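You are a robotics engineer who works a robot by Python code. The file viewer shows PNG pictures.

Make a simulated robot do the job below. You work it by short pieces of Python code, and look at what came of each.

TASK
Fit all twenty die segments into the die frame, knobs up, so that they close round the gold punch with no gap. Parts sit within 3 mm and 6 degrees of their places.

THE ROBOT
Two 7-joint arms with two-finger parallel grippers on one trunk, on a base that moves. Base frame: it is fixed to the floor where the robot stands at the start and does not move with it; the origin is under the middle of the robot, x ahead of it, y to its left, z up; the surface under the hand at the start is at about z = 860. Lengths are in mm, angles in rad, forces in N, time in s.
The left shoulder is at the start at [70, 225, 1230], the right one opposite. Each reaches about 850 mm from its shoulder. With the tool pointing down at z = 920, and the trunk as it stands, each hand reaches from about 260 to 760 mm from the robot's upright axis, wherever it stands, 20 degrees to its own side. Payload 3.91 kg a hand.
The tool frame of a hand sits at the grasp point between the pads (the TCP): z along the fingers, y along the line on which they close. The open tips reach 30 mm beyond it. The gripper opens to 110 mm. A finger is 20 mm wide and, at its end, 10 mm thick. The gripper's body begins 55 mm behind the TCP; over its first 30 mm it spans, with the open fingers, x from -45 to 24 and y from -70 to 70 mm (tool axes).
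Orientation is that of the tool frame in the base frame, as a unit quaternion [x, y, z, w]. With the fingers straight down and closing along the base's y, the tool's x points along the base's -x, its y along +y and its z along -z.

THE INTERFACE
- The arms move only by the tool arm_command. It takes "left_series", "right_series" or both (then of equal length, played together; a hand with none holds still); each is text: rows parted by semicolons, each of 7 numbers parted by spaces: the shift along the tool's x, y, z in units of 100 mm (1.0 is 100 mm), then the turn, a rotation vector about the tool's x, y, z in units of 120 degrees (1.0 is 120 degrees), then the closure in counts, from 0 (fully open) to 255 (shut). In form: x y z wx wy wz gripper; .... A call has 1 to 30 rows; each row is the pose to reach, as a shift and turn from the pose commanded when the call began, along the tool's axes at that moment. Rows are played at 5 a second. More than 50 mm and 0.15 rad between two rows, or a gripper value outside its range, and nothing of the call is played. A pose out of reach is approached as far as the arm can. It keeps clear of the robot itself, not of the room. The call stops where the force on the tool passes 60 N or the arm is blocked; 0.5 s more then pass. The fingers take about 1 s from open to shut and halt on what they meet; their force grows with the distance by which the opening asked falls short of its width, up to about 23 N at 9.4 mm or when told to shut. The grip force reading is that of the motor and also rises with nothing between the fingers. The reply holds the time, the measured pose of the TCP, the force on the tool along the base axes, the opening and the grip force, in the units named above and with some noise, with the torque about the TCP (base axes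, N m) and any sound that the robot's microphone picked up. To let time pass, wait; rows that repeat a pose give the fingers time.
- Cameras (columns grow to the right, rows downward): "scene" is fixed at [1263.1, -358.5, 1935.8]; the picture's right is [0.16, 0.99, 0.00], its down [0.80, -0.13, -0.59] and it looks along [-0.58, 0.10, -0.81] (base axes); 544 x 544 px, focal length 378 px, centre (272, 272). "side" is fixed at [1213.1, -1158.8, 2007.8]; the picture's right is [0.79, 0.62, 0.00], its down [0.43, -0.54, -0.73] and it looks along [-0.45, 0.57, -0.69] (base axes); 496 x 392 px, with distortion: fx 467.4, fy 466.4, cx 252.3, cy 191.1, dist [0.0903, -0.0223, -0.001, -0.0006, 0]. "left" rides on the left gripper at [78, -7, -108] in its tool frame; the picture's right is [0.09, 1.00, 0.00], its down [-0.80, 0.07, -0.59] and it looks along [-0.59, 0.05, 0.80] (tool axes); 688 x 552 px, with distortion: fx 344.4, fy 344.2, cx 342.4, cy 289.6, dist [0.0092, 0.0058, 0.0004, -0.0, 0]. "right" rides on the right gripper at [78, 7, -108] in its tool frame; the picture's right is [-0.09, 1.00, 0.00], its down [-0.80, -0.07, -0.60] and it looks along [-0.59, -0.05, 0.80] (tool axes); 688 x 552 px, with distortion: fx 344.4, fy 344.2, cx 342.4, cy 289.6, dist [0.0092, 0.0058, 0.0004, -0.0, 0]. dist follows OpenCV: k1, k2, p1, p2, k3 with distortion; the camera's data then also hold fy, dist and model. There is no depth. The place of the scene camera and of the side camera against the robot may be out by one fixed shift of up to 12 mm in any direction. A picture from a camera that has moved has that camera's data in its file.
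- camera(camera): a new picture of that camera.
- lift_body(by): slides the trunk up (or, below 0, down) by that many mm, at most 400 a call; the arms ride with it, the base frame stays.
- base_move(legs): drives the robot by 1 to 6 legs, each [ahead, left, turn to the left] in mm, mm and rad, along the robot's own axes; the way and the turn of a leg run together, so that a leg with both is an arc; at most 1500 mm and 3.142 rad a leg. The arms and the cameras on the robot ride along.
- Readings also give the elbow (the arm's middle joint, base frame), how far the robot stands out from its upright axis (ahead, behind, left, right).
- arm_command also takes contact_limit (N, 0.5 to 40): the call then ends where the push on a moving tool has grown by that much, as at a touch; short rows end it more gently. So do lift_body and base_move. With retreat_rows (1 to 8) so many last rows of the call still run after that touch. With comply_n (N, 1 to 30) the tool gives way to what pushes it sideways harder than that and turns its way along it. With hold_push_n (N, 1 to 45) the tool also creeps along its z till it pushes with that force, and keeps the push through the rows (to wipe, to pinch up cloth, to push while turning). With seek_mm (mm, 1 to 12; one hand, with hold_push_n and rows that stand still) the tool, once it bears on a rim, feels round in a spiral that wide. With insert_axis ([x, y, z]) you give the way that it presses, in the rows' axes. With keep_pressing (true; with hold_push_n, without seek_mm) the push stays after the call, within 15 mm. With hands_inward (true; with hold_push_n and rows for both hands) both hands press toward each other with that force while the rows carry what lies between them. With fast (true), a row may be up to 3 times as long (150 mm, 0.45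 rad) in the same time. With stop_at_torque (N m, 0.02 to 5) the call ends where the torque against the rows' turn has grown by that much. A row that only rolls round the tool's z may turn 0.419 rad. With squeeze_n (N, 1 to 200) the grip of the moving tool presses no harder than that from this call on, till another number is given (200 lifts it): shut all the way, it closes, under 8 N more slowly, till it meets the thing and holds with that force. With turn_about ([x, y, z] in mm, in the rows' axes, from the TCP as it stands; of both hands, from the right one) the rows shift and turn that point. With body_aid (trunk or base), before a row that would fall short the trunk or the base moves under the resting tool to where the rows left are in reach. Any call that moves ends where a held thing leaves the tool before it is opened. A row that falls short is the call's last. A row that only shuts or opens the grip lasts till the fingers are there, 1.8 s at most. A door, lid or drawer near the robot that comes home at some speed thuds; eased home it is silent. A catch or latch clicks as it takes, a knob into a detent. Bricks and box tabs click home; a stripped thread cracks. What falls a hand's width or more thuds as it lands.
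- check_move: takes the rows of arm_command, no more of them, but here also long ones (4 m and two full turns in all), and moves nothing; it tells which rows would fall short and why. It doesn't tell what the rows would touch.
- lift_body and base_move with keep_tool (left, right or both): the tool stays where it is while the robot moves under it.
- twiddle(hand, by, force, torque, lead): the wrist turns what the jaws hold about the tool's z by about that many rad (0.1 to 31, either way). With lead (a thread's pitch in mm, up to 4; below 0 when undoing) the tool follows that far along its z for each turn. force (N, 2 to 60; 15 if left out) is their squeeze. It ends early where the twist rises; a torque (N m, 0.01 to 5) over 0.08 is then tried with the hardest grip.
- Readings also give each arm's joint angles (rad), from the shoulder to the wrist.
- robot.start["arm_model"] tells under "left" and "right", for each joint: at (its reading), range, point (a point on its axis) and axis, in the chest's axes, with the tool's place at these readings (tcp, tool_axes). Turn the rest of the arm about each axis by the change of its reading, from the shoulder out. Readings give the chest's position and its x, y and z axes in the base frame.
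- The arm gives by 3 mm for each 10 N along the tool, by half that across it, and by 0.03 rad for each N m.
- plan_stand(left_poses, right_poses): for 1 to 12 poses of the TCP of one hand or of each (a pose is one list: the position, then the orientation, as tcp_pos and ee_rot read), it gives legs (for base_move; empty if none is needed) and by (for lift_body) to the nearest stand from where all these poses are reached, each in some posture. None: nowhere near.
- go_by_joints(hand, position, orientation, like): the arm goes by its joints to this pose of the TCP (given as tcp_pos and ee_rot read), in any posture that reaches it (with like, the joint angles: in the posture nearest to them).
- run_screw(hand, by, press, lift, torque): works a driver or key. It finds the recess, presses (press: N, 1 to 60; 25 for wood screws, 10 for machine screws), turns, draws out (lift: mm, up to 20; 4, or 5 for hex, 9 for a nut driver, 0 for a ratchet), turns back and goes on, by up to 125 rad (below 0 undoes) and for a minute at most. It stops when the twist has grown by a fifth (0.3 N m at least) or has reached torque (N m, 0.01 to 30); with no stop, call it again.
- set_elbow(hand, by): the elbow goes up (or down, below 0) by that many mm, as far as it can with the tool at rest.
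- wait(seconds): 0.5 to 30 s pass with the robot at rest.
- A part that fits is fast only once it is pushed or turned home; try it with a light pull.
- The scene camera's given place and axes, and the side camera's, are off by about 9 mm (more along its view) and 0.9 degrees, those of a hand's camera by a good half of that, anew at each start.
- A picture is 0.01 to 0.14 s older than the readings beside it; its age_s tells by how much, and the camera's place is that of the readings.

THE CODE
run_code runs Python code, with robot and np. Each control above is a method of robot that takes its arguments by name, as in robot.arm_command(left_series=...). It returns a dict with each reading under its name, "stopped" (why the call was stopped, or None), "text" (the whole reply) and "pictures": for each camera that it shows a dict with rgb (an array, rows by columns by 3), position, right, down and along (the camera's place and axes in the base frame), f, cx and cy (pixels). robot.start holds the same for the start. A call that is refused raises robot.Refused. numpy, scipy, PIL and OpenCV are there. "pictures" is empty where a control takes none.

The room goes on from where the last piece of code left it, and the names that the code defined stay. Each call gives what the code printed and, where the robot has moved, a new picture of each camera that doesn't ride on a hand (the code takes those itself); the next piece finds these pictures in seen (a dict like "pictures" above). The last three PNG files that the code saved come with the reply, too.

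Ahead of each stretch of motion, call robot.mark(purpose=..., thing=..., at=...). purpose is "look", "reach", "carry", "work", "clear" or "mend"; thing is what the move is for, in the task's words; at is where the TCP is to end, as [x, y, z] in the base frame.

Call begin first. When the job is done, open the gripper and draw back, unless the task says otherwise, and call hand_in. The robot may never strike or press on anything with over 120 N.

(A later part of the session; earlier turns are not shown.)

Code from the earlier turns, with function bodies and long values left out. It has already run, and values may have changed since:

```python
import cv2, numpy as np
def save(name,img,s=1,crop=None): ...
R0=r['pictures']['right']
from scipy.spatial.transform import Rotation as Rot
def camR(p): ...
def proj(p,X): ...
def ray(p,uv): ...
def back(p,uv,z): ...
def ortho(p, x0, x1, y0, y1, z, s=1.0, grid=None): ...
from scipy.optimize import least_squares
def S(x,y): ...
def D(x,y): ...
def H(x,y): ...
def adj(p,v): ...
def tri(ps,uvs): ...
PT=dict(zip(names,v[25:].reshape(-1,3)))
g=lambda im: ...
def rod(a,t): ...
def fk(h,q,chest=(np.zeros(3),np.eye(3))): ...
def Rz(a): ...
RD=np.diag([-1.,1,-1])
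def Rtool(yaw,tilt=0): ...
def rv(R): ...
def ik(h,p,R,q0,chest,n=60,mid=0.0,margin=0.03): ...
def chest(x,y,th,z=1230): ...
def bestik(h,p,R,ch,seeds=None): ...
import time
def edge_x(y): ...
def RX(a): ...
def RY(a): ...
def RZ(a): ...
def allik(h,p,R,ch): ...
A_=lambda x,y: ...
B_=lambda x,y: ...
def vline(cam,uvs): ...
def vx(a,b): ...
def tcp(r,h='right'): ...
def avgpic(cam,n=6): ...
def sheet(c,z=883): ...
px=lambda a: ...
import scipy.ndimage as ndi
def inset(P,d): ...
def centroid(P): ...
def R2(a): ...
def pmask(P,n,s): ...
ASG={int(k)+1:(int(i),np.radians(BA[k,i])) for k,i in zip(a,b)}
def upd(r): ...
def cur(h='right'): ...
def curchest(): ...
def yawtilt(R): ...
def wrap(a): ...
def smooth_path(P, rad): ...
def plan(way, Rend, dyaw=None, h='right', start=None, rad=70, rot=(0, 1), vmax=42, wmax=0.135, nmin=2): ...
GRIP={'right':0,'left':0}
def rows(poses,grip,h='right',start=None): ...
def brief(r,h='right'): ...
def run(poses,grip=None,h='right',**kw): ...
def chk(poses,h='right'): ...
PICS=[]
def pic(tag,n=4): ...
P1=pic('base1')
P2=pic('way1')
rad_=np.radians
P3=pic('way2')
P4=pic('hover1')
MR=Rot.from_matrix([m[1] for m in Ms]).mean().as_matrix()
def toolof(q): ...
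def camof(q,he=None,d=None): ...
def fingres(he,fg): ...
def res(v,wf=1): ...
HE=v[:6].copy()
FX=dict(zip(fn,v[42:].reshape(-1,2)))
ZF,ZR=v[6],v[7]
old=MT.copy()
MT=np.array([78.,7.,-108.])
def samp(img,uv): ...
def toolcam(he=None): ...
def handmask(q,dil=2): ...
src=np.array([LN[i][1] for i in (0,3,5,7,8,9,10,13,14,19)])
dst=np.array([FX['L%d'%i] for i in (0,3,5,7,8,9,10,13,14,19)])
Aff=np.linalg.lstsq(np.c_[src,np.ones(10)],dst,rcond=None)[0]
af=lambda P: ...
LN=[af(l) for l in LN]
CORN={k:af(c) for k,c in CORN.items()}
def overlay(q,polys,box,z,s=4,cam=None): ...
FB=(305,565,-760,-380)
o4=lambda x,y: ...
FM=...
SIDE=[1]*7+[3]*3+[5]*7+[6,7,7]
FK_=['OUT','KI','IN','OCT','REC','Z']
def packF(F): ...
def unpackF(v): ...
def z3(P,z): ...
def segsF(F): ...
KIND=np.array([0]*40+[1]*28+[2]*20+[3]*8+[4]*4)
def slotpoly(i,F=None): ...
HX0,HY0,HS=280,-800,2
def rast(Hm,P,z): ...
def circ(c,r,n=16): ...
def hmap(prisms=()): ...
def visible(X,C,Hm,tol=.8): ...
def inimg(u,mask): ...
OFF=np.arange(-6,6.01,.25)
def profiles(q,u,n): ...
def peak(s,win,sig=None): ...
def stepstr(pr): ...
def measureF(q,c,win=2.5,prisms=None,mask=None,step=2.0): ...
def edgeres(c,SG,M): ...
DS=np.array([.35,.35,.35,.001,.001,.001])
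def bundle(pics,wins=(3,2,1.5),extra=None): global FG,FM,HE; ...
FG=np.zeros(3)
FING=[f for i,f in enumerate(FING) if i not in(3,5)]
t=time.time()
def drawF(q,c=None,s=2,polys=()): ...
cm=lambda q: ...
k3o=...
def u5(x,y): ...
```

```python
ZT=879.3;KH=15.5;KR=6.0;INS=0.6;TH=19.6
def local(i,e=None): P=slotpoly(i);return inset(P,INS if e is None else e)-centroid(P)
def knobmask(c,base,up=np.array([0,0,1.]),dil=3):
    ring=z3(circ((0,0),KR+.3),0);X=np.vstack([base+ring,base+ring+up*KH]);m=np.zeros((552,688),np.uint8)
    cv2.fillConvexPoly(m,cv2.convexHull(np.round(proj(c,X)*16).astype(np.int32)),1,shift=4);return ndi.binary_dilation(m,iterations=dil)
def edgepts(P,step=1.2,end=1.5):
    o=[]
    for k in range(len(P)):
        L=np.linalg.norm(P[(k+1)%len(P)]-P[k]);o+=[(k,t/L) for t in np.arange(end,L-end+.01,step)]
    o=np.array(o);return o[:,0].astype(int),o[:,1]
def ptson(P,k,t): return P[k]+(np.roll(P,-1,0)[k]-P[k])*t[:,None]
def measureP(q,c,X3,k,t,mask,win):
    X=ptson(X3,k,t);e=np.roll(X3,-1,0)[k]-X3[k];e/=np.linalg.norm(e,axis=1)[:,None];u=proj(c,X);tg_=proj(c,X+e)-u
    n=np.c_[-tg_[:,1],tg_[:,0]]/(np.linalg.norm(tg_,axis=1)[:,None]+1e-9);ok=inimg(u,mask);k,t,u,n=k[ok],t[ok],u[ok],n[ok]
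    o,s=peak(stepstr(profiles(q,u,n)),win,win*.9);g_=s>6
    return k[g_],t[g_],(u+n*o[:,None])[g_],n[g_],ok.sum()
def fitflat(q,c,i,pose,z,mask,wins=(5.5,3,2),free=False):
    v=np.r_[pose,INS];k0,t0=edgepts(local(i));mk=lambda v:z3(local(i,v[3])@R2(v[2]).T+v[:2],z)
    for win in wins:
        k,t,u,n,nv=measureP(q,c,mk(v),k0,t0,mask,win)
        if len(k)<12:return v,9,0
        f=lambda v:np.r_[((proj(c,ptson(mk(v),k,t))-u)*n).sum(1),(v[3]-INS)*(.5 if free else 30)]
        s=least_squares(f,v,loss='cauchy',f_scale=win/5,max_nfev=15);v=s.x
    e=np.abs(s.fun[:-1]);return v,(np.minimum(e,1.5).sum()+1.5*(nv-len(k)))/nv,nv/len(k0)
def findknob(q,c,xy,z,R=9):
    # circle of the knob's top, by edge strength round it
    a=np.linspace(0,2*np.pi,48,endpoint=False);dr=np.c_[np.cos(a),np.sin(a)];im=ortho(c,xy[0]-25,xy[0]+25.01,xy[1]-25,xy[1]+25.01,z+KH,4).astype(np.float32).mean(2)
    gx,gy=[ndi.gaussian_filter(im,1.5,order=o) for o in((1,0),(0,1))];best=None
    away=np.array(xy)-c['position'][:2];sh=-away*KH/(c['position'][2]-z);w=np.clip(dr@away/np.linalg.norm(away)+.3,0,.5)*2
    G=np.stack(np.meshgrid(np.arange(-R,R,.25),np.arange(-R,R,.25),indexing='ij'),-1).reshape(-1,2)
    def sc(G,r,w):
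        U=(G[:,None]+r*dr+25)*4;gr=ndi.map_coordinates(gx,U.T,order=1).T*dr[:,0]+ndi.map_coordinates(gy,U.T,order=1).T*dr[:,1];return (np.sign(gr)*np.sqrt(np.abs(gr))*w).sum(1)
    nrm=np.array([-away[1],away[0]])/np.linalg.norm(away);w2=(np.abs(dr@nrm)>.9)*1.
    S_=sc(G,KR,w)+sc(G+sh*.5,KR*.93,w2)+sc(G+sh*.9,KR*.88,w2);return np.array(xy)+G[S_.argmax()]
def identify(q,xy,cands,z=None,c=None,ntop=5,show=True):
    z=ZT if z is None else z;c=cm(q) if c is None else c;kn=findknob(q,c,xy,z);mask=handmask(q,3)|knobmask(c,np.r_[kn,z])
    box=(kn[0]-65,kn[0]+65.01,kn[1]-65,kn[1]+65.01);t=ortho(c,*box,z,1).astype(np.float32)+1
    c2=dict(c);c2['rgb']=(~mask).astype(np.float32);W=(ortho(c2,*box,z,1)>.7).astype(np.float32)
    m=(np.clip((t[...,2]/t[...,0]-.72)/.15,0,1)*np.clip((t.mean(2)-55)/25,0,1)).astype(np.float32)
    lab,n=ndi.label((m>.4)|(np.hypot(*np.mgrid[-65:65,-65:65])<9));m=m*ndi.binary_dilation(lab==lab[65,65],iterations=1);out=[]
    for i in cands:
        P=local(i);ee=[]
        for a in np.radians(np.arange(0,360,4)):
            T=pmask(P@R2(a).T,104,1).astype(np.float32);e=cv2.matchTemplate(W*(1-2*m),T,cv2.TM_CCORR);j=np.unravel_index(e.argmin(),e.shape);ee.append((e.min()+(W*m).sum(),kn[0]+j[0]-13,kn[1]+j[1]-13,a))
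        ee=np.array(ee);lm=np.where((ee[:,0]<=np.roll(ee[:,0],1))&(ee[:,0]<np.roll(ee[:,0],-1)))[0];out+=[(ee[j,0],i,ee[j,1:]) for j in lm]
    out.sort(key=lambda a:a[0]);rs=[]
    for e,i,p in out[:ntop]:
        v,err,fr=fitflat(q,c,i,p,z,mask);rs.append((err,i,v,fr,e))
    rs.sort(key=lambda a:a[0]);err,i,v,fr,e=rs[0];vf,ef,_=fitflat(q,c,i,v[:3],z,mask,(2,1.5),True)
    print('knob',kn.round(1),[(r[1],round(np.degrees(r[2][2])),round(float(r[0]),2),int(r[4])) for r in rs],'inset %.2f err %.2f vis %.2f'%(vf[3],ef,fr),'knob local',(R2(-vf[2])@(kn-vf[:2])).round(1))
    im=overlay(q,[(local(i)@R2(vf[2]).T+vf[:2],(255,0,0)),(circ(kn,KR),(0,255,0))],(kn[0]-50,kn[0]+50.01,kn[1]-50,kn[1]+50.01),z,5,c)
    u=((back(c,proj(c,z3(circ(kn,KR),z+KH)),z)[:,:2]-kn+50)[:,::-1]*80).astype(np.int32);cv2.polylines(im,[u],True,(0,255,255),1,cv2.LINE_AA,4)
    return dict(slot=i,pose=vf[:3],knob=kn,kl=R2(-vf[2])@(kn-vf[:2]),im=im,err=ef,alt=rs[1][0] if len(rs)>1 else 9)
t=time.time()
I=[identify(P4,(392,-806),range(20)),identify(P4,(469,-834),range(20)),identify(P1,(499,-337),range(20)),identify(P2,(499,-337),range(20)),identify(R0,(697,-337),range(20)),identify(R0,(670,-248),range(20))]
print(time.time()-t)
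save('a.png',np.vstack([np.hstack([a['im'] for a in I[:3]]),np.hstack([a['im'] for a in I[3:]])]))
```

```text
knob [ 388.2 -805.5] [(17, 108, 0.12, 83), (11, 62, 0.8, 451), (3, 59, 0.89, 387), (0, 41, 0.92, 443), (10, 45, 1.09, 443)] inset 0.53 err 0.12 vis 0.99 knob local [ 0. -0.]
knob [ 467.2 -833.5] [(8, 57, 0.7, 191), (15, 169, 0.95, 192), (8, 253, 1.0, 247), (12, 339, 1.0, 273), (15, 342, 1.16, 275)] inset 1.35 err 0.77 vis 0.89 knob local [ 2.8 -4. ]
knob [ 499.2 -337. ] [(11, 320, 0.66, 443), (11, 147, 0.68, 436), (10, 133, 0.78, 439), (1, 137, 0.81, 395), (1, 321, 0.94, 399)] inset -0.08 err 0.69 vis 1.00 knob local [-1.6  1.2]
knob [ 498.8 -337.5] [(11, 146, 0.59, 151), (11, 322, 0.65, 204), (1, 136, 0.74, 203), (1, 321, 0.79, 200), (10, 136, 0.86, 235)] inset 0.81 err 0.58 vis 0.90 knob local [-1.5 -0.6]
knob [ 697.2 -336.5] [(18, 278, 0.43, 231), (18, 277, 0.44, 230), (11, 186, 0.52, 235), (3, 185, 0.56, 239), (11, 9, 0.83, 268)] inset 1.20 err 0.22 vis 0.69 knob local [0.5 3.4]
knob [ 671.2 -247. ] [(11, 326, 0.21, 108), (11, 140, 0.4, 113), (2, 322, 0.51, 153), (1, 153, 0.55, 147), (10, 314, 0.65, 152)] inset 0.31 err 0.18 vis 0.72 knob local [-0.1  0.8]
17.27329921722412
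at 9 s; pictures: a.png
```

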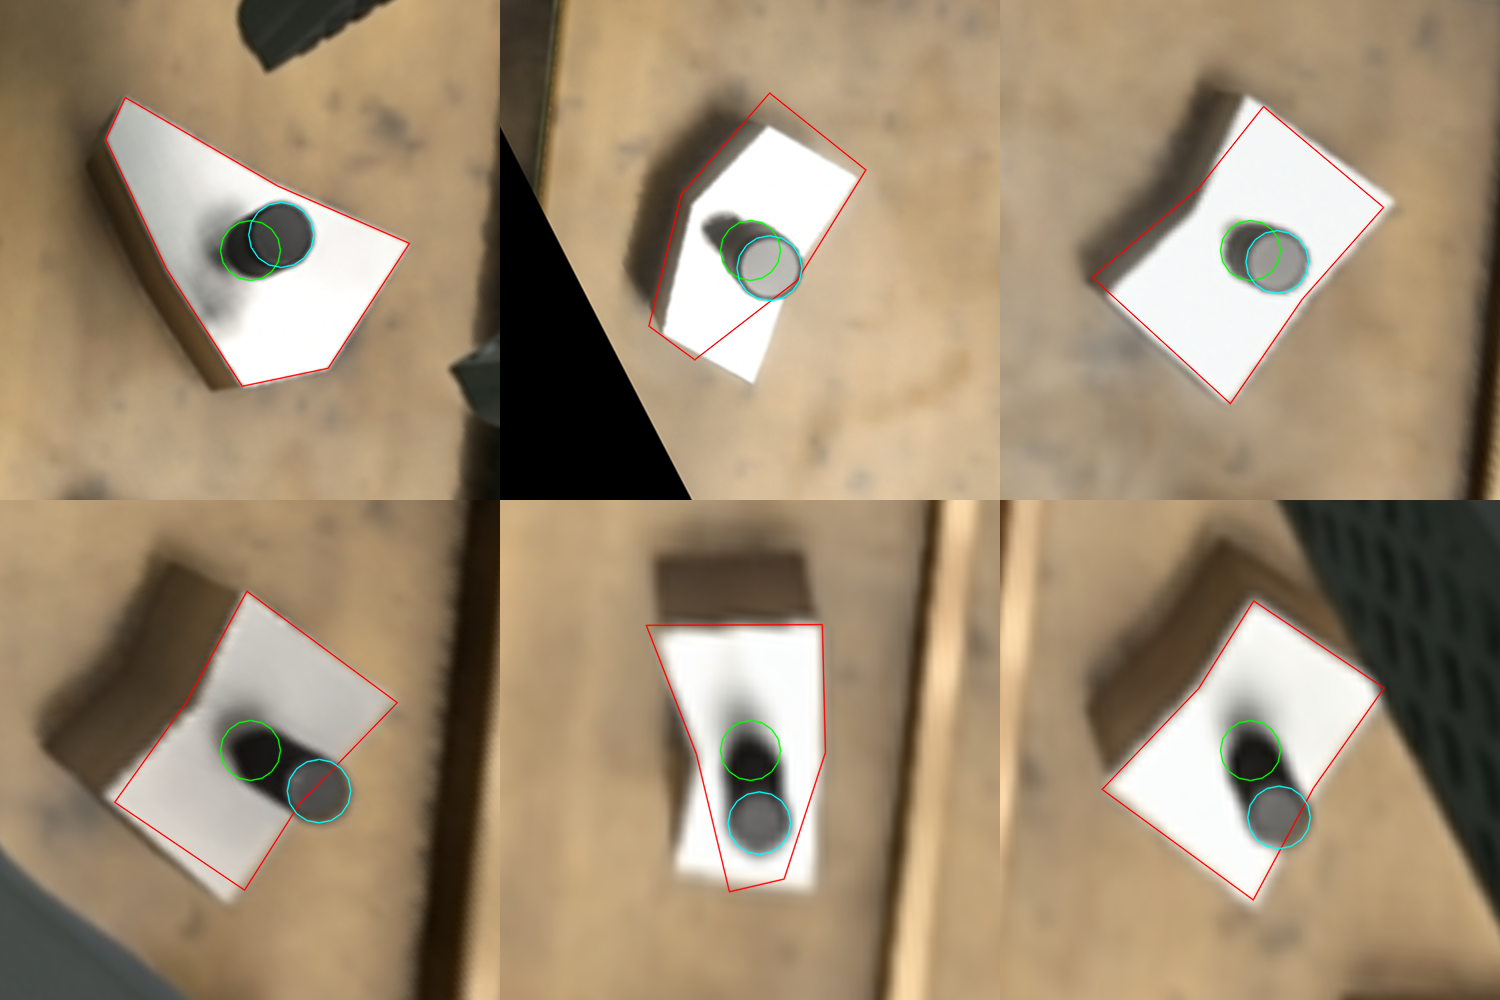

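```python
def identify(q,xy,cands,z=None,c=None,ntop=5,R=9):
    z=ZT if z is None else z;c=cm(q) if c is None else c;kn=findknob(q,c,xy,z,R);mask=handmask(q,3)|knobmask(c,np.r_[kn,z])
    box=(kn[0]-60,kn[0]+60.01,kn[1]-60,kn[1]+60.01);t=ortho(c,*box,z,2).astype(np.float32)
    c2=dict(c);c2['rgb']=(~mask).astype(np.float32);W=(ortho(c2,*box,z,2)>.7).astype(np.float32)
    gx,gy=[ndi.gaussian_filter(t[...,2],1.8,order=o) for o in((1,0),(0,1))];out=[];aa=np.radians(np.arange(0,360,1.5))
    for i in cands:
        P=local(i);k,tt=edgepts(P);X=ptson(P,k,tt);e=np.roll(P,-1,0)[k]-P[k];e/=np.linalg.norm(e,axis=1)[:,None];N=np.c_[-e[:,1],e[:,0]]*np.sign(np.sum(P[:,0]*np.roll(P[:,1],-1)-P[:,1]*np.roll(P[:,0],-1)))
        Rs=np.array([R2(a) for a in aa]);U=((np.einsum('aij,nj->ani',Rs,X)+60)*2).transpose(2,0,1);Nn=np.einsum('aij,nj->ani',Rs,N);f=lambda im:ndi.map_coordinates(im,U,order=1)
        w=f(W);gr=np.clip(f(gx)*Nn[...,0]+f(gy)*Nn[...,1],0,None);sc=(np.sqrt(gr)*w).sum(1)/(w.sum(1)+5)
        out+=[(-sc[j],i,np.r_[kn,aa[j]]) for j in np.where((sc>=np.roll(sc,1))&(sc>np.roll(sc,-1)))[0]]
    out.sort(key=lambda a:a[0]);rs=[]
    for e,i,p in out[:ntop]:
        v,err,fr=fitflat(q,c,i,p,z,mask,(4,2.5,2));rs.append((err,i,v,fr,e))
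    rs.sort(key=lambda a:a[0]);err,i,v,fr,e=rs[0];vf,ef,_=fitflat(q,c,i,v[:3],z,mask,(2,1.5),True)
    print('knob',kn.round(1),[(r[1],round(np.degrees(r[2][2])),round(float(r[0]),2),round(float(-r[4]),1)) for r in rs],'inset %.2f err %.2f vis %.2f'%(vf[3],ef,fr),'knob local',(R2(-vf[2])@(kn-vf[:2])).round(1))
    im=overlay(q,[(local(i)@R2(vf[2]).T+vf[:2],(255,0,0)),(circ(kn,KR),(0,255,0))],(kn[0]-50,kn[0]+50.01,kn[1]-50,kn[1]+50.01),z,5,c)
    u=((back(c,proj(c,z3(circ(kn,KR),z+KH)),z)[:,:2]-kn+50)[:,::-1]*80).astype(np.int32);cv2.polylines(im,[u],True,(0,255,255),1,cv2.LINE_AA,4)
    return dict(slot=i,pose=vf[:3],knob=kn,kl=R2(-vf[2])@(kn-vf[:2]),im=im,err=ef,alt=rs[1][0] if len(rs)>1 else 9)
I=[identify(P4,(392,-806),range(20)),identify(P4,(469,-834),range(20)),identify(P1,(499,-337),range(20)),identify(P1,(805,-342),range(20)),identify(R0,(697,-337),range(20)),identify(R0,(670,-248),range(20))]
save('a.png',np.vstack([np.hstack([a['im'] for a in I[:3]]),np.hstack([a['im'] for a in I[3:]])]))
im=overlay(P2,[(inset(slotpoly(i),.6),(255,0,0)) for i in range(20)],FB,FM['Z'][0],4)
for i in range(20):
    c=(centroid(slotpoly(i))-[305,-760])*4;cv2.putText(im,str(i),(int(c[1])-10,int(c[0])),0,.7,(255,255,0),2)
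save('b.png',im)
```

```text
knob [ 388.2 -805.5] [(17, 108, 0.12, 5.0), (3, 60, 0.89, 2.7), (11, 213, 1.15, 2.4), (3, 46, 1.16, 2.4), (1, 23, 1.23, 2.4)] inset 0.53 err 0.12 vis 0.99 knob local [ 0. -0.]
knob [ 467.2 -833.5] [(8, 247, 0.85, 2.9), (15, 174, 0.88, 2.8), (13, 169, 1.02, 2.7), (8, 67, 1.02, 3.1), (13, 341, 1.08, 2.5)] inset 1.02 err 0.85 vis 1.00 knob local [-0.6 -0.1]
knob [ 499.2 -337. ] [(11, 147, 0.68, 3.9), (10, 133, 0.77, 3.1), (11, 327, 0.84, 3.2), (3, 321, 0.84, 3.1), (3, 148, 0.95, 3.1)] inset 1.13 err 0.61 vis 0.98 knob local [-1.7  0. ]
knob [ 805.2 -343. ] [(11, 184, 0.44, 3.8), (3, 187, 0.45, 3.4), (14, 7, 0.61, 3.4), (2, 4, 0.63, 3.0), (10, 175, 0.65, 3.3)] inset 0.72 err 0.42 vis 0.73 knob local [ 0.1 -0.8]
knob [ 697.2 -336.5] [(8, 93, 0.6, 3.1), (15, 194, 0.6, 2.9), (15, 8, 0.65, 3.3), (8, 96, 0.65, 3.1), (8, 96, 0.65, 3.1)] inset 0.43 err 0.68 vis 0.72 knob local [-0.2 -1.3]
knob [ 671.2 -247. ] [(11, 326, 0.21, 4.1), (2, 322, 0.52, 3.6), (1, 153, 0.56, 3.5), (10, 312, 0.63, 3.5), (2, 142, 0.72, 3.5)] inset 0.31 err 0.18 vis 0.72 knob local [-0.1  0.8]
at 9 s; pictures: a.png, b.png
```

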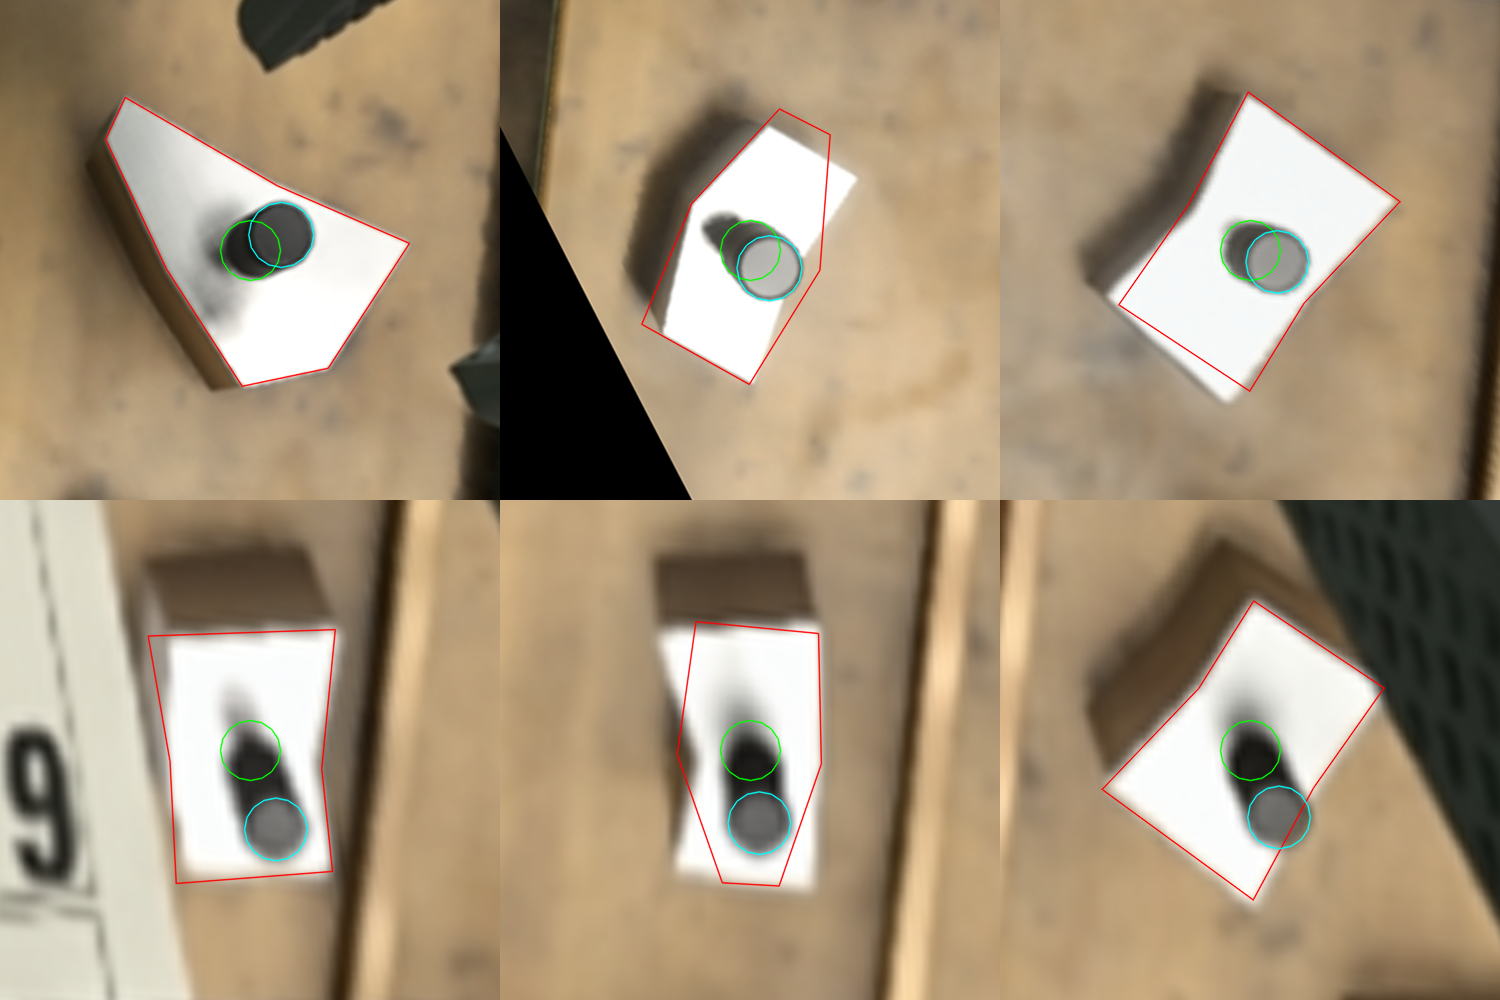

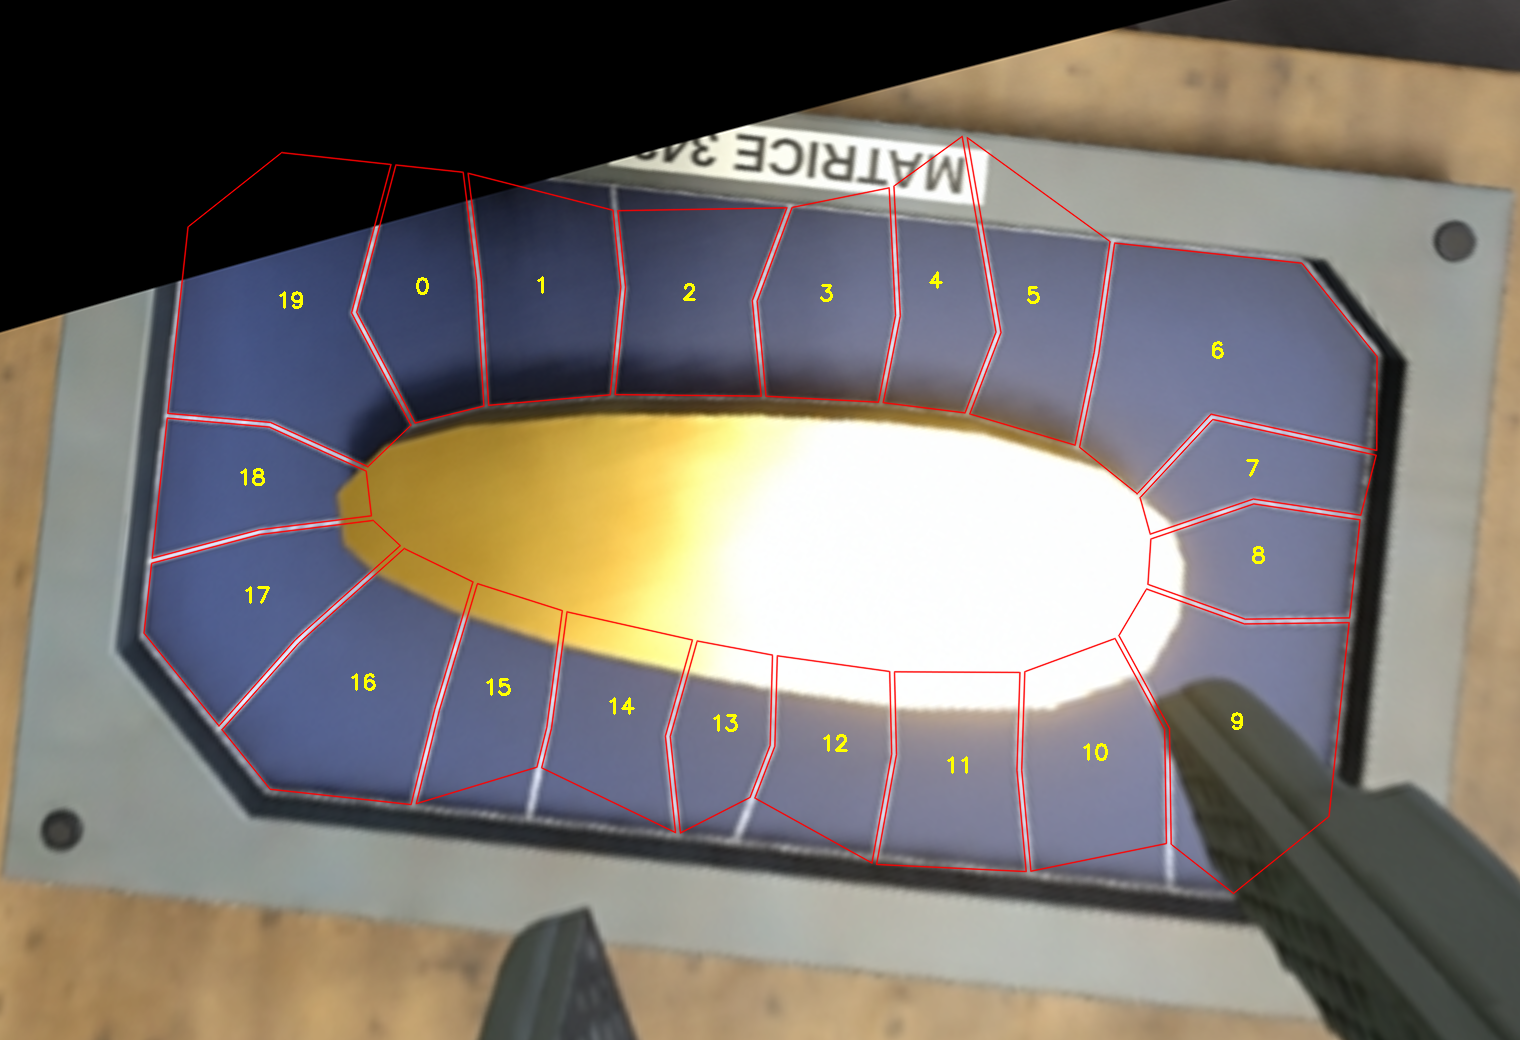

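```python
def fixout(F):
    A=F['OCT'][SIDE];B=F['OCT'][(np.array(SIDE)+1)%8];e=B-A;d=F['OUT']-F['KI'];w=A-F['KI'];cr=lambda a,b:a[:,0]*b[:,1]-a[:,1]*b[:,0]
    F['OUT']=F['KI']+d*(cr(w,e)/cr(d,e))[:,None];return F
def unpackF(v):
    o={};i=0
    for k in FK_: n=FM[k].size;o[k]=v[i:i+n].reshape(FM[k].shape);i+=n
    return fixout(o)
def edgeres(c,SG,M):
    # distance of each measured point from the projected edge
    A=SG[M['id'],0];D_=SG[M['id'],1]-A;X=A+D_*M['t'][:,None];u=proj(c,X);tg_=proj(c,X+D_*.02)-u;n=np.c_[-tg_[:,1],tg_[:,0]]/np.linalg.norm(tg_,axis=1)[:,None]
    return ((u-M['u'])*n).sum(1)*M['w']
FM=fixout(FM);bundle(PICS,(2,1.5,1.5))
I=[identify(P4,(392,-806),range(20)),identify(P4,(469,-834),range(20)),identify(P1,(499,-337),range(20)),identify(P1,(805,-342),range(20)),identify(R0,(697,-337),range(20)),identify(R0,(670,-248),range(20))]
save('a.png',np.vstack([np.hstack([a['im'] for a in I[:3]]),np.hstack([a['im'] for a in I[3:]])]))
im=overlay(P2,[(inset(slotpoly(i),.6),(255,0,0)) for i in range(20)],FB,FM['Z'][0],4)
for i in range(20):
    c=(centroid(slotpoly(i))-[305,-760])*4;cv2.putText(im,str(i),(int(c[1])-10,int(c[0])),0,.7,(255,255,0),2)
save('b.png',im)
```

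```text
HE [0.2547 1.917  3.7037 0.0017 0.0068 0.0023] [0.3839 0.2101 0.7004 0.0008 0.0008 0.0015] FG [-0.68  0.58 -0.02] Z [869.96 881.   893.61   0.18   0.56]
start [ 0.0514  0.6047 -0.2704 -0.0005  0.0001  0.0006] [(438, 0.05), (294, 0.2), (183, 0.09), (237, 0.21), (284, 0.19)]
base1 [ 0.0819 -0.2854 -0.1562  0.0016 -0.0001 -0.0007] [(271, 0.04), (175, 0.18), (109, 0.06), (152, 0.14), (184, 0.25)]
way1 [ 0.0973 -0.0374  0.0214  0.0003 -0.0005 -0.0009] [(410, 0.05), (367, 0.14), (183, 0.09), (217, 0.13), (238, 0.2)]
way2 [-0.4642  0.426   1.725  -0.0001 -0.0002  0.0027] [(218, 0.05), (154, 0.11), (86, 0.09), (122, 0.24), (174, 0.23)]
hover1 [ 0.4019 -0.4138  0.2033 -0.0004 -0.0005  0.0001] [(104, 0.05), (76, 0.09), (2, 0.17), (77, 0.19), (126, 0.16)]
knob [ 387.8 -805.5] [(17, 108, 0.11, 5.0), (14, 253, 0.87, 2.7), (15, 66, 0.96, 2.5), (12, 217, 1.05, 2.3), (14, 44, 1.16, 2.4)] inset 0.52 err 0.11 vis 0.99 knob local [0.  0.1]
knob [ 467.  -833.5] [(4, 157, 0.15, 4.7), (8, 247, 0.84, 2.9), (13, 341, 0.88, 3.2), (13, 168, 0.97, 3.3), (8, 67, 1.04, 3.1)] inset 0.41 err 0.14 vis 0.92 knob local [-0.2 -0.1]
knob [ 498.8 -337. ] [(14, 150, 0.1, 4.7), (2, 144, 0.61, 3.0), (14, 328, 0.79, 3.5), (11, 144, 0.88, 3.6), (2, 324, 1.02, 3.2)] inset 0.36 err 0.10 vis 1.00 knob local [-0.  -0.2]
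knob [ 804.2 -343.2] [(12, 188, 0.22, 4.1), (3, 187, 0.48, 3.5), (11, 186, 0.51, 3.7), (14, 185, 0.51, 3.3), (3, 11, 0.64, 3.3)] inset 0.24 err 0.12 vis 0.73 knob local [-0.7  0.1]
knob [ 696.2 -336.8] [(5, 8, 0.15, 4.3), (14, 190, 0.39, 3.2), (15, 194, 0.62, 3.3), (8, 91, 0.63, 3.2), (12, 16, 0.71, 3.1)] inset 0.18 err 0.15 vis 0.91 knob local [ 0.2 -0.1]
knob [ 670.  -247.5] [(11, 327, 0.08, 4.2), (11, 140, 0.39, 3.5), (2, 322, 0.42, 3.6), (14, 329, 0.44, 3.4), (2, 147, 0.49, 3.9)] inset 0.13 err 0.08 vis 0.72 knob local [-0.1  0.3]
at 9 s; pictures: a.png, b.png
```

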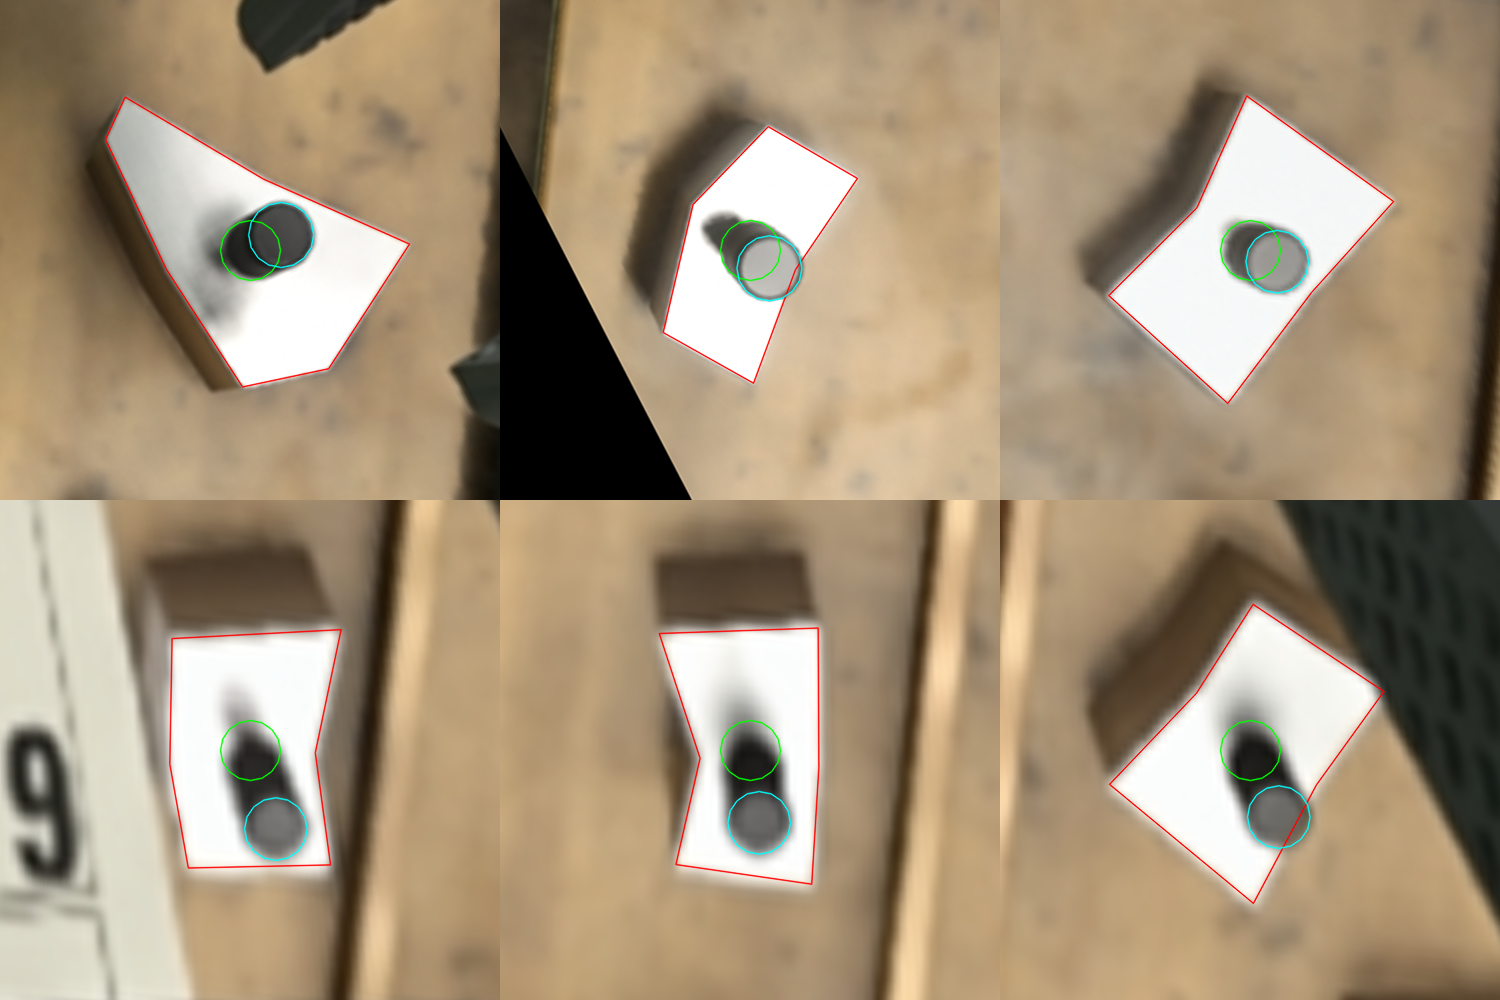

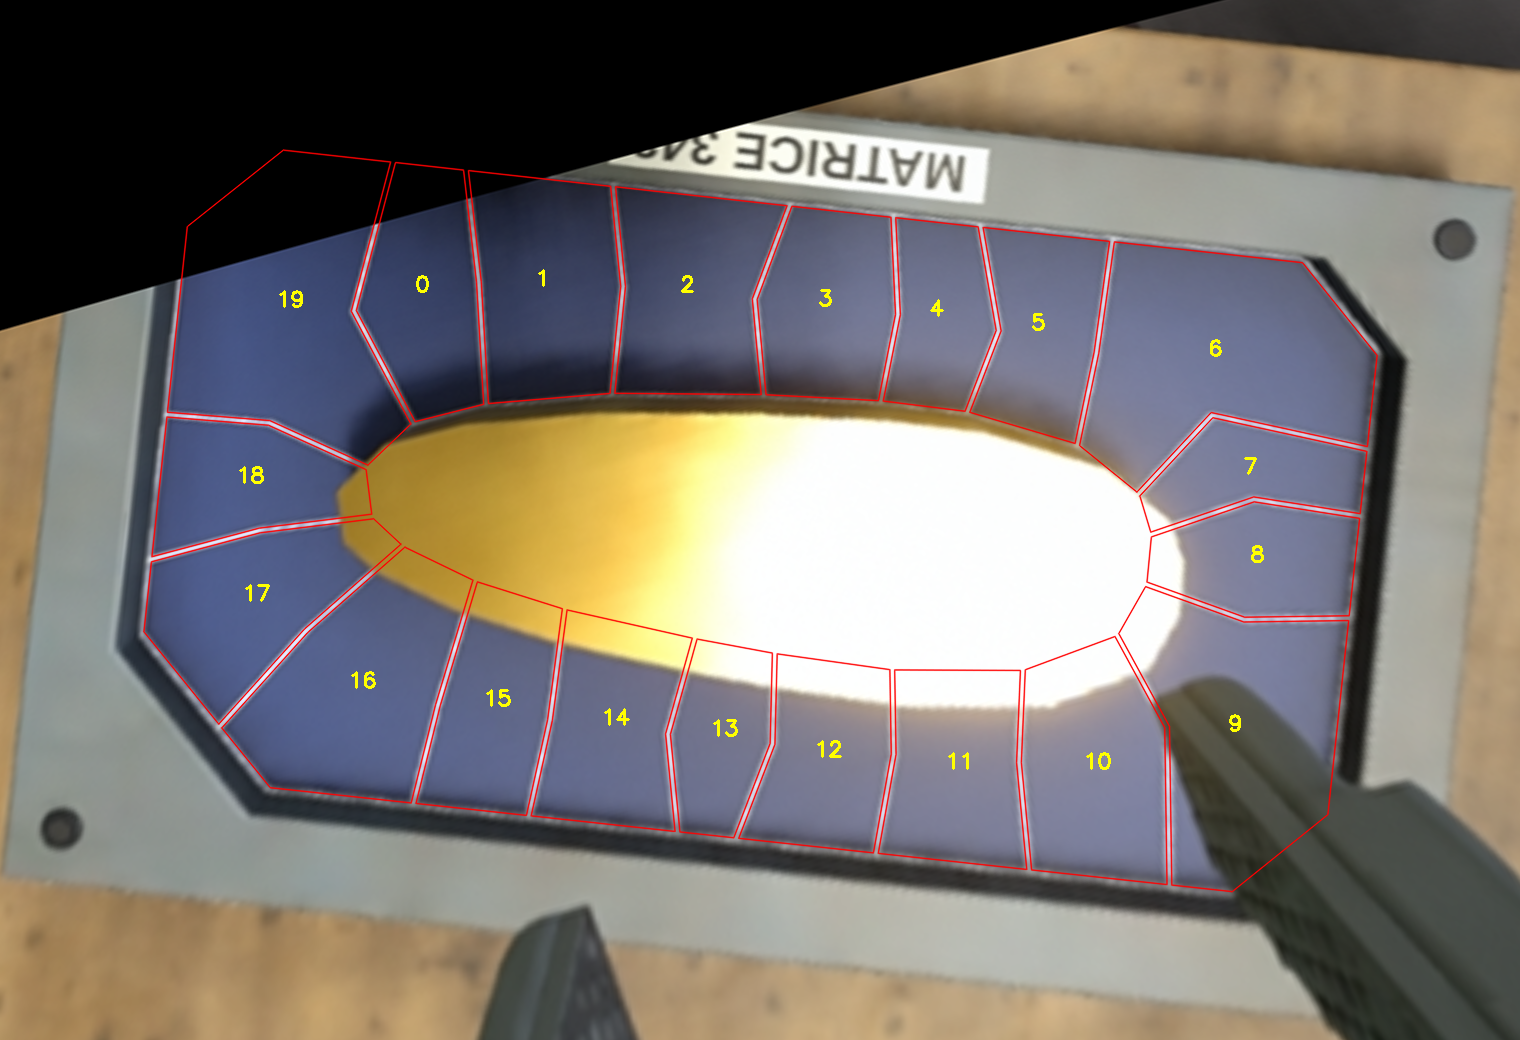

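```python
KN={k:PT['k%d'%k][:2].copy() for k in range(1,21)}
for k,a in zip((1,2,3,5,4,7),I): ASG[k]=(a['slot'],a['pose'][2]);KN[k]=a['pose'][:2].copy()
GZ=34.5  # TCP above the segment's top
def here(q): c=cm(q);return c['tp'],c['tR']
def go(way,R,q,grip=None,dyaw=None,extra=0,kw={},**pk):
    s=here(q);ps=plan(way,R,dyaw,start=s,**pk);g0=GRIP['right'];gs=np.full(len(ps),g0) if grip is None else (np.linspace(g0,grip,len(ps)+1)[1:] if np.isscalar(grip) else grip(len(ps)))
    if extra: ps=ps+[ps[-1]];gs=np.r_[gs,extra]
    txt=rows(ps,gs,start=s);c=robot.check_move(right_series=txt)['text']
    if 'every row is in reach' not in c: print('NOT RUN',c);return None
    r=upd(robot.arm_command(right_series=txt,**kw));GRIP['right']=float(gs[-1]);brief(r);return r
a=I[0];robot.mark(purpose='reach',thing='die segment',at=[*a['pose'][:2].round(1),ZT+GZ])
r=go([(*a['pose'][:2],ZT+GZ)],Rtool(rad_(122)),P4,grip=190,extra=255,vmax=25)
print(r['text'])
G1=pic('grasp1');save('a.png',G1['rgb'],4,(200,120,480,400))
```

```text
t 11.4 stop None p [ 387.3 -805.9  912.2] yaw 122.2 tilt -0.0 F [0.1, 0.2, 0.1] gap 12.3 22.8 q [-0.56  2.06 -0.58  1.2  -0.47  0.74 -0.47] el [ 234. -576. 1334.]
time: 11.4
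left_tcp_pos: [522.9, -91.0, 1201.1]
left_ee_rot: [0.0, 1.0, 0.0, -0.001]
left_ft_force: [0.4, 0.9, -0.4]
left_wrist_torque: [0.0, 0.01, 0.02]
left_finger_gap: 109.9
left_gripper_force: 0.1
left_joint angles: [2.751, 0.009, -2.311, 1.665, -0.707, 1.112, -3.004]
left_elbow: [273.9, 132.4, 1503.6]
right_tcp_pos: [387.3, -805.9, 912.2]
right_ee_rot: [0.875, -0.483, -0.001, 0.001]
right_ft_force: [0.1, 0.2, 0.1]
right_wrist_torque: [0.01, 0.01, -0.01]
right_finger_gap: 12.3
right_gripper_force: 22.8
right_joint angles: [-0.559, 2.061, -0.585, 1.199, -0.471, 0.745, -0.468]
right_elbow: [233.5, -575.6, 1334.0]
right joints allow a turn about the tool's z of: [4.014, -3.491]
trunk travel left (down, up): [-725.0, 215.0]
robot x, y, heading: [77.8, -81.9, 0.001]
stands out: [489.0, 265.0, 288.0, 820.0]
chest position: [82.6, -85.0, 1230.0]
chest axes: [[1.0, 0.0002, -0.0033], [-0.0002, 1.0, 0.0033], [0.0033, -0.0033, 1.0]]
at 11 s; pictures: scene, side, a.png
```

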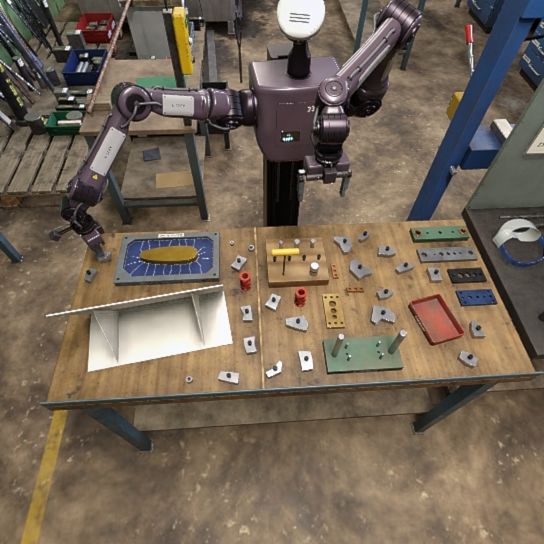

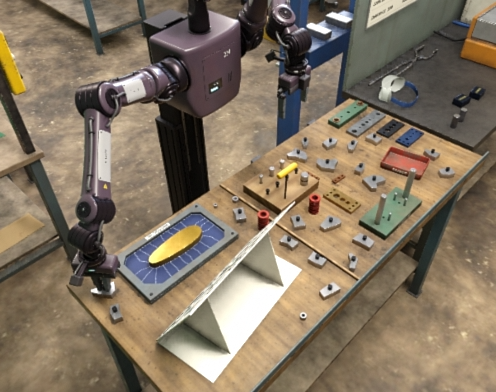

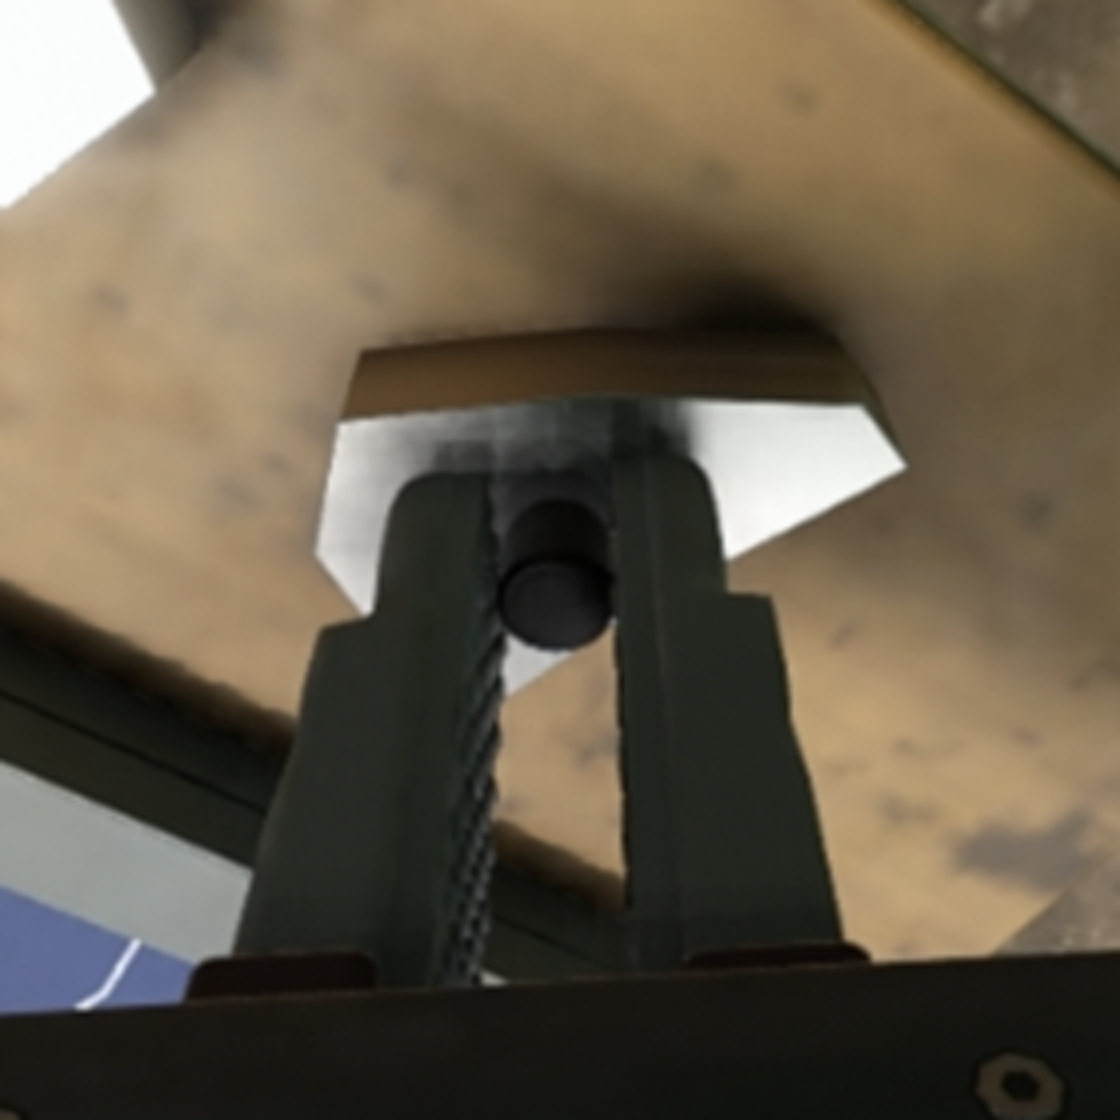

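```python
def heldT(v): return v[:3],Rot.from_rotvec([v[3],v[4],0]).as_matrix()@RD@Rz(v[5])
def heldpolys(i,v,e):
    t,R=heldT(v);P=local(i,e);return [z3(P,0)@R.T+t,z3(P,-TH)@R.T+t,z3(circ((0,0),KRc,24),KH-.5)@R.T+t]
KRc=6.1
def fitheld(q,i,v0,wins=(5,3,2),sig=(3,1,.8,.012,.02,.2),verbose=True):
    c=toolcam();v=np.r_[v0,INS];hm=handmask(q,2);k0,t0=edgepts(local(i),.8)
    P=local(i);e=np.roll(P,-1,0)-P;N=np.c_[e[:,1],-e[:,0]]*np.sign(np.sum(P[:,0]*np.roll(P[:,1],-1)-P[:,1]*np.roll(P[:,0],-1)));N/=np.linalg.norm(N,axis=1)[:,None]
    for win in wins:
        t,R=heldT(v);km=knobmask(c,t,R[:,2],2);X=heldpolys(i,v,v[6]);cl=R.T@(c['position']-t)
        face=((cl[:2]-P)*N).sum(1)>25;top=np.zeros((552,688),np.uint8);cv2.fillPoly(top,[np.round(proj(c,X[0])).astype(np.int32)],1);top=ndi.binary_dilation(top,iterations=3)
        b=face[k0];kk=np.arange(24);far=(X[2]-X[2].mean(0))[:,0]<-3.5
        M=[measureP(q,c,X[0],k0,t0,hm|km,win),measureP(q,c,X[1],k0[b],t0[b],hm|km|top,win),measureP(q,c,X[2],kk[far],np.full(far.sum(),.5),np.zeros_like(hm),min(win,3))]
        def f(v):
            X=heldpolys(i,v,v[6]);return np.concatenate([((proj(c,ptson(x,m[0],m[1]))-m[2])*m[3]).sum(1)*w/.35 for x,m,w in zip(X,M,(1,.35,.6))]+[(v[:6]-v0)/sig*1.5,[(v[6]-INS)/.1]])
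        s=least_squares(f,v,loss='cauchy',f_scale=max(1.2,win*.6),max_nfev=20,x_scale=[1,1,1,.01,.01,.01,1]);v=s.x
    n0=len(M[0][0]);sd=np.sqrt(np.diag(np.linalg.pinv(s.jac.T@s.jac)))
    if verbose: print('held xyz',v[:3].round(2),'rx ry th',np.degrees(v[3:6]).round(2),'ins %.2f'%v[6],'n',[len(m[0]) for m in M],'err %.2f'%(np.abs(s.fun[:n0]).mean()*.35),'sd',sd[:3].round(2),np.degrees(sd[3:6]).round(2))
    return v[:6]
def drawheld(q,i,v,s=4,box=(220,130,460,340),more=()):
    im=cv2.resize(g(q['rgb']),None,fx=s,fy=s,interpolation=cv2.INTER_CUBIC);c=toolcam()
    for X,col in list(zip(heldpolys(i,v,INS),[(255,0,0),(255,0,255),(0,255,255)]))+list(more): cv2.polylines(im,[np.round(((proj(c,X)+.5)*s-.5)*16).astype(np.int32)],True,col,1,cv2.LINE_AA,4)
    return im[box[1]*s:box[3]*s,box[0]*s:box[2]*s]
def heldmask(i,v):
    c=toolcam();X=heldpolys(i,v,-1.5);m=np.zeros((552,688),np.uint8);cv2.fillConvexPoly(m,cv2.convexHull(np.round(proj(c,np.vstack(X))).astype(np.int32)),1);return ndi.binary_dilation(m,iterations=3)
def locate(q,wins=(4,2.5,1.5)):
    d=np.zeros(6);SG=segsF(FM)
    for win in wins:
        M=measureF(q,camof(q,d=d),win)
        s=least_squares(lambda d:np.r_[edgeres(camof(q,d=d),SG,M)*.5,d/DS2],d,loss='cauchy',f_scale=max(1,win*.5),x_scale=DS2,max_nfev=15);d=s.x
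    q['d']=d;sd=np.sqrt(np.diag(np.linalg.pinv(s.jac.T@s.jac)));e=edgeres(camof(q,d=d),SG,M)/M['w']
    print('frame d',d[:3].round(2),(d[3:]*1e3).round(1),'sd',sd[:3].round(2),'n',[int((KIND[M['id']]==k).sum()) for k in range(5)],'err %.2f'%np.median(np.abs(e)));return d
DS2=np.array([.6,.6,.6,.0012,.0012,.0012])
v0=np.array([0,0,33.5,0,0,I[0]['pose'][2]-rad_(122)])
vh=fitheld(G1,17,v0);G1['held']=heldmask(17,vh);locate(G1)
p,R=here(G1);print(p,p+R@vh[:3])
save('a.png',drawheld(G1,17,vh))
```

```text
held xyz [-0.64 -0.16 33.31] rx ry th [ -0.24   0.24 -14.17] ins 0.54 n [121, 43, 7] err 0.16 sd [0.19 0.05 0.33] [0.46 0.23 0.24]
frame d [ 0.26 -1.65 -0.76] [1.  0.  1.3] sd [0.23 0.27 0.34] n [26, 28, 0, 55, 47] err 0.14
[ 387.27012211 -805.3877864   912.62394826] [ 386.99861977 -804.86588954  879.31430627]
at 11 s; pictures: a.png
```

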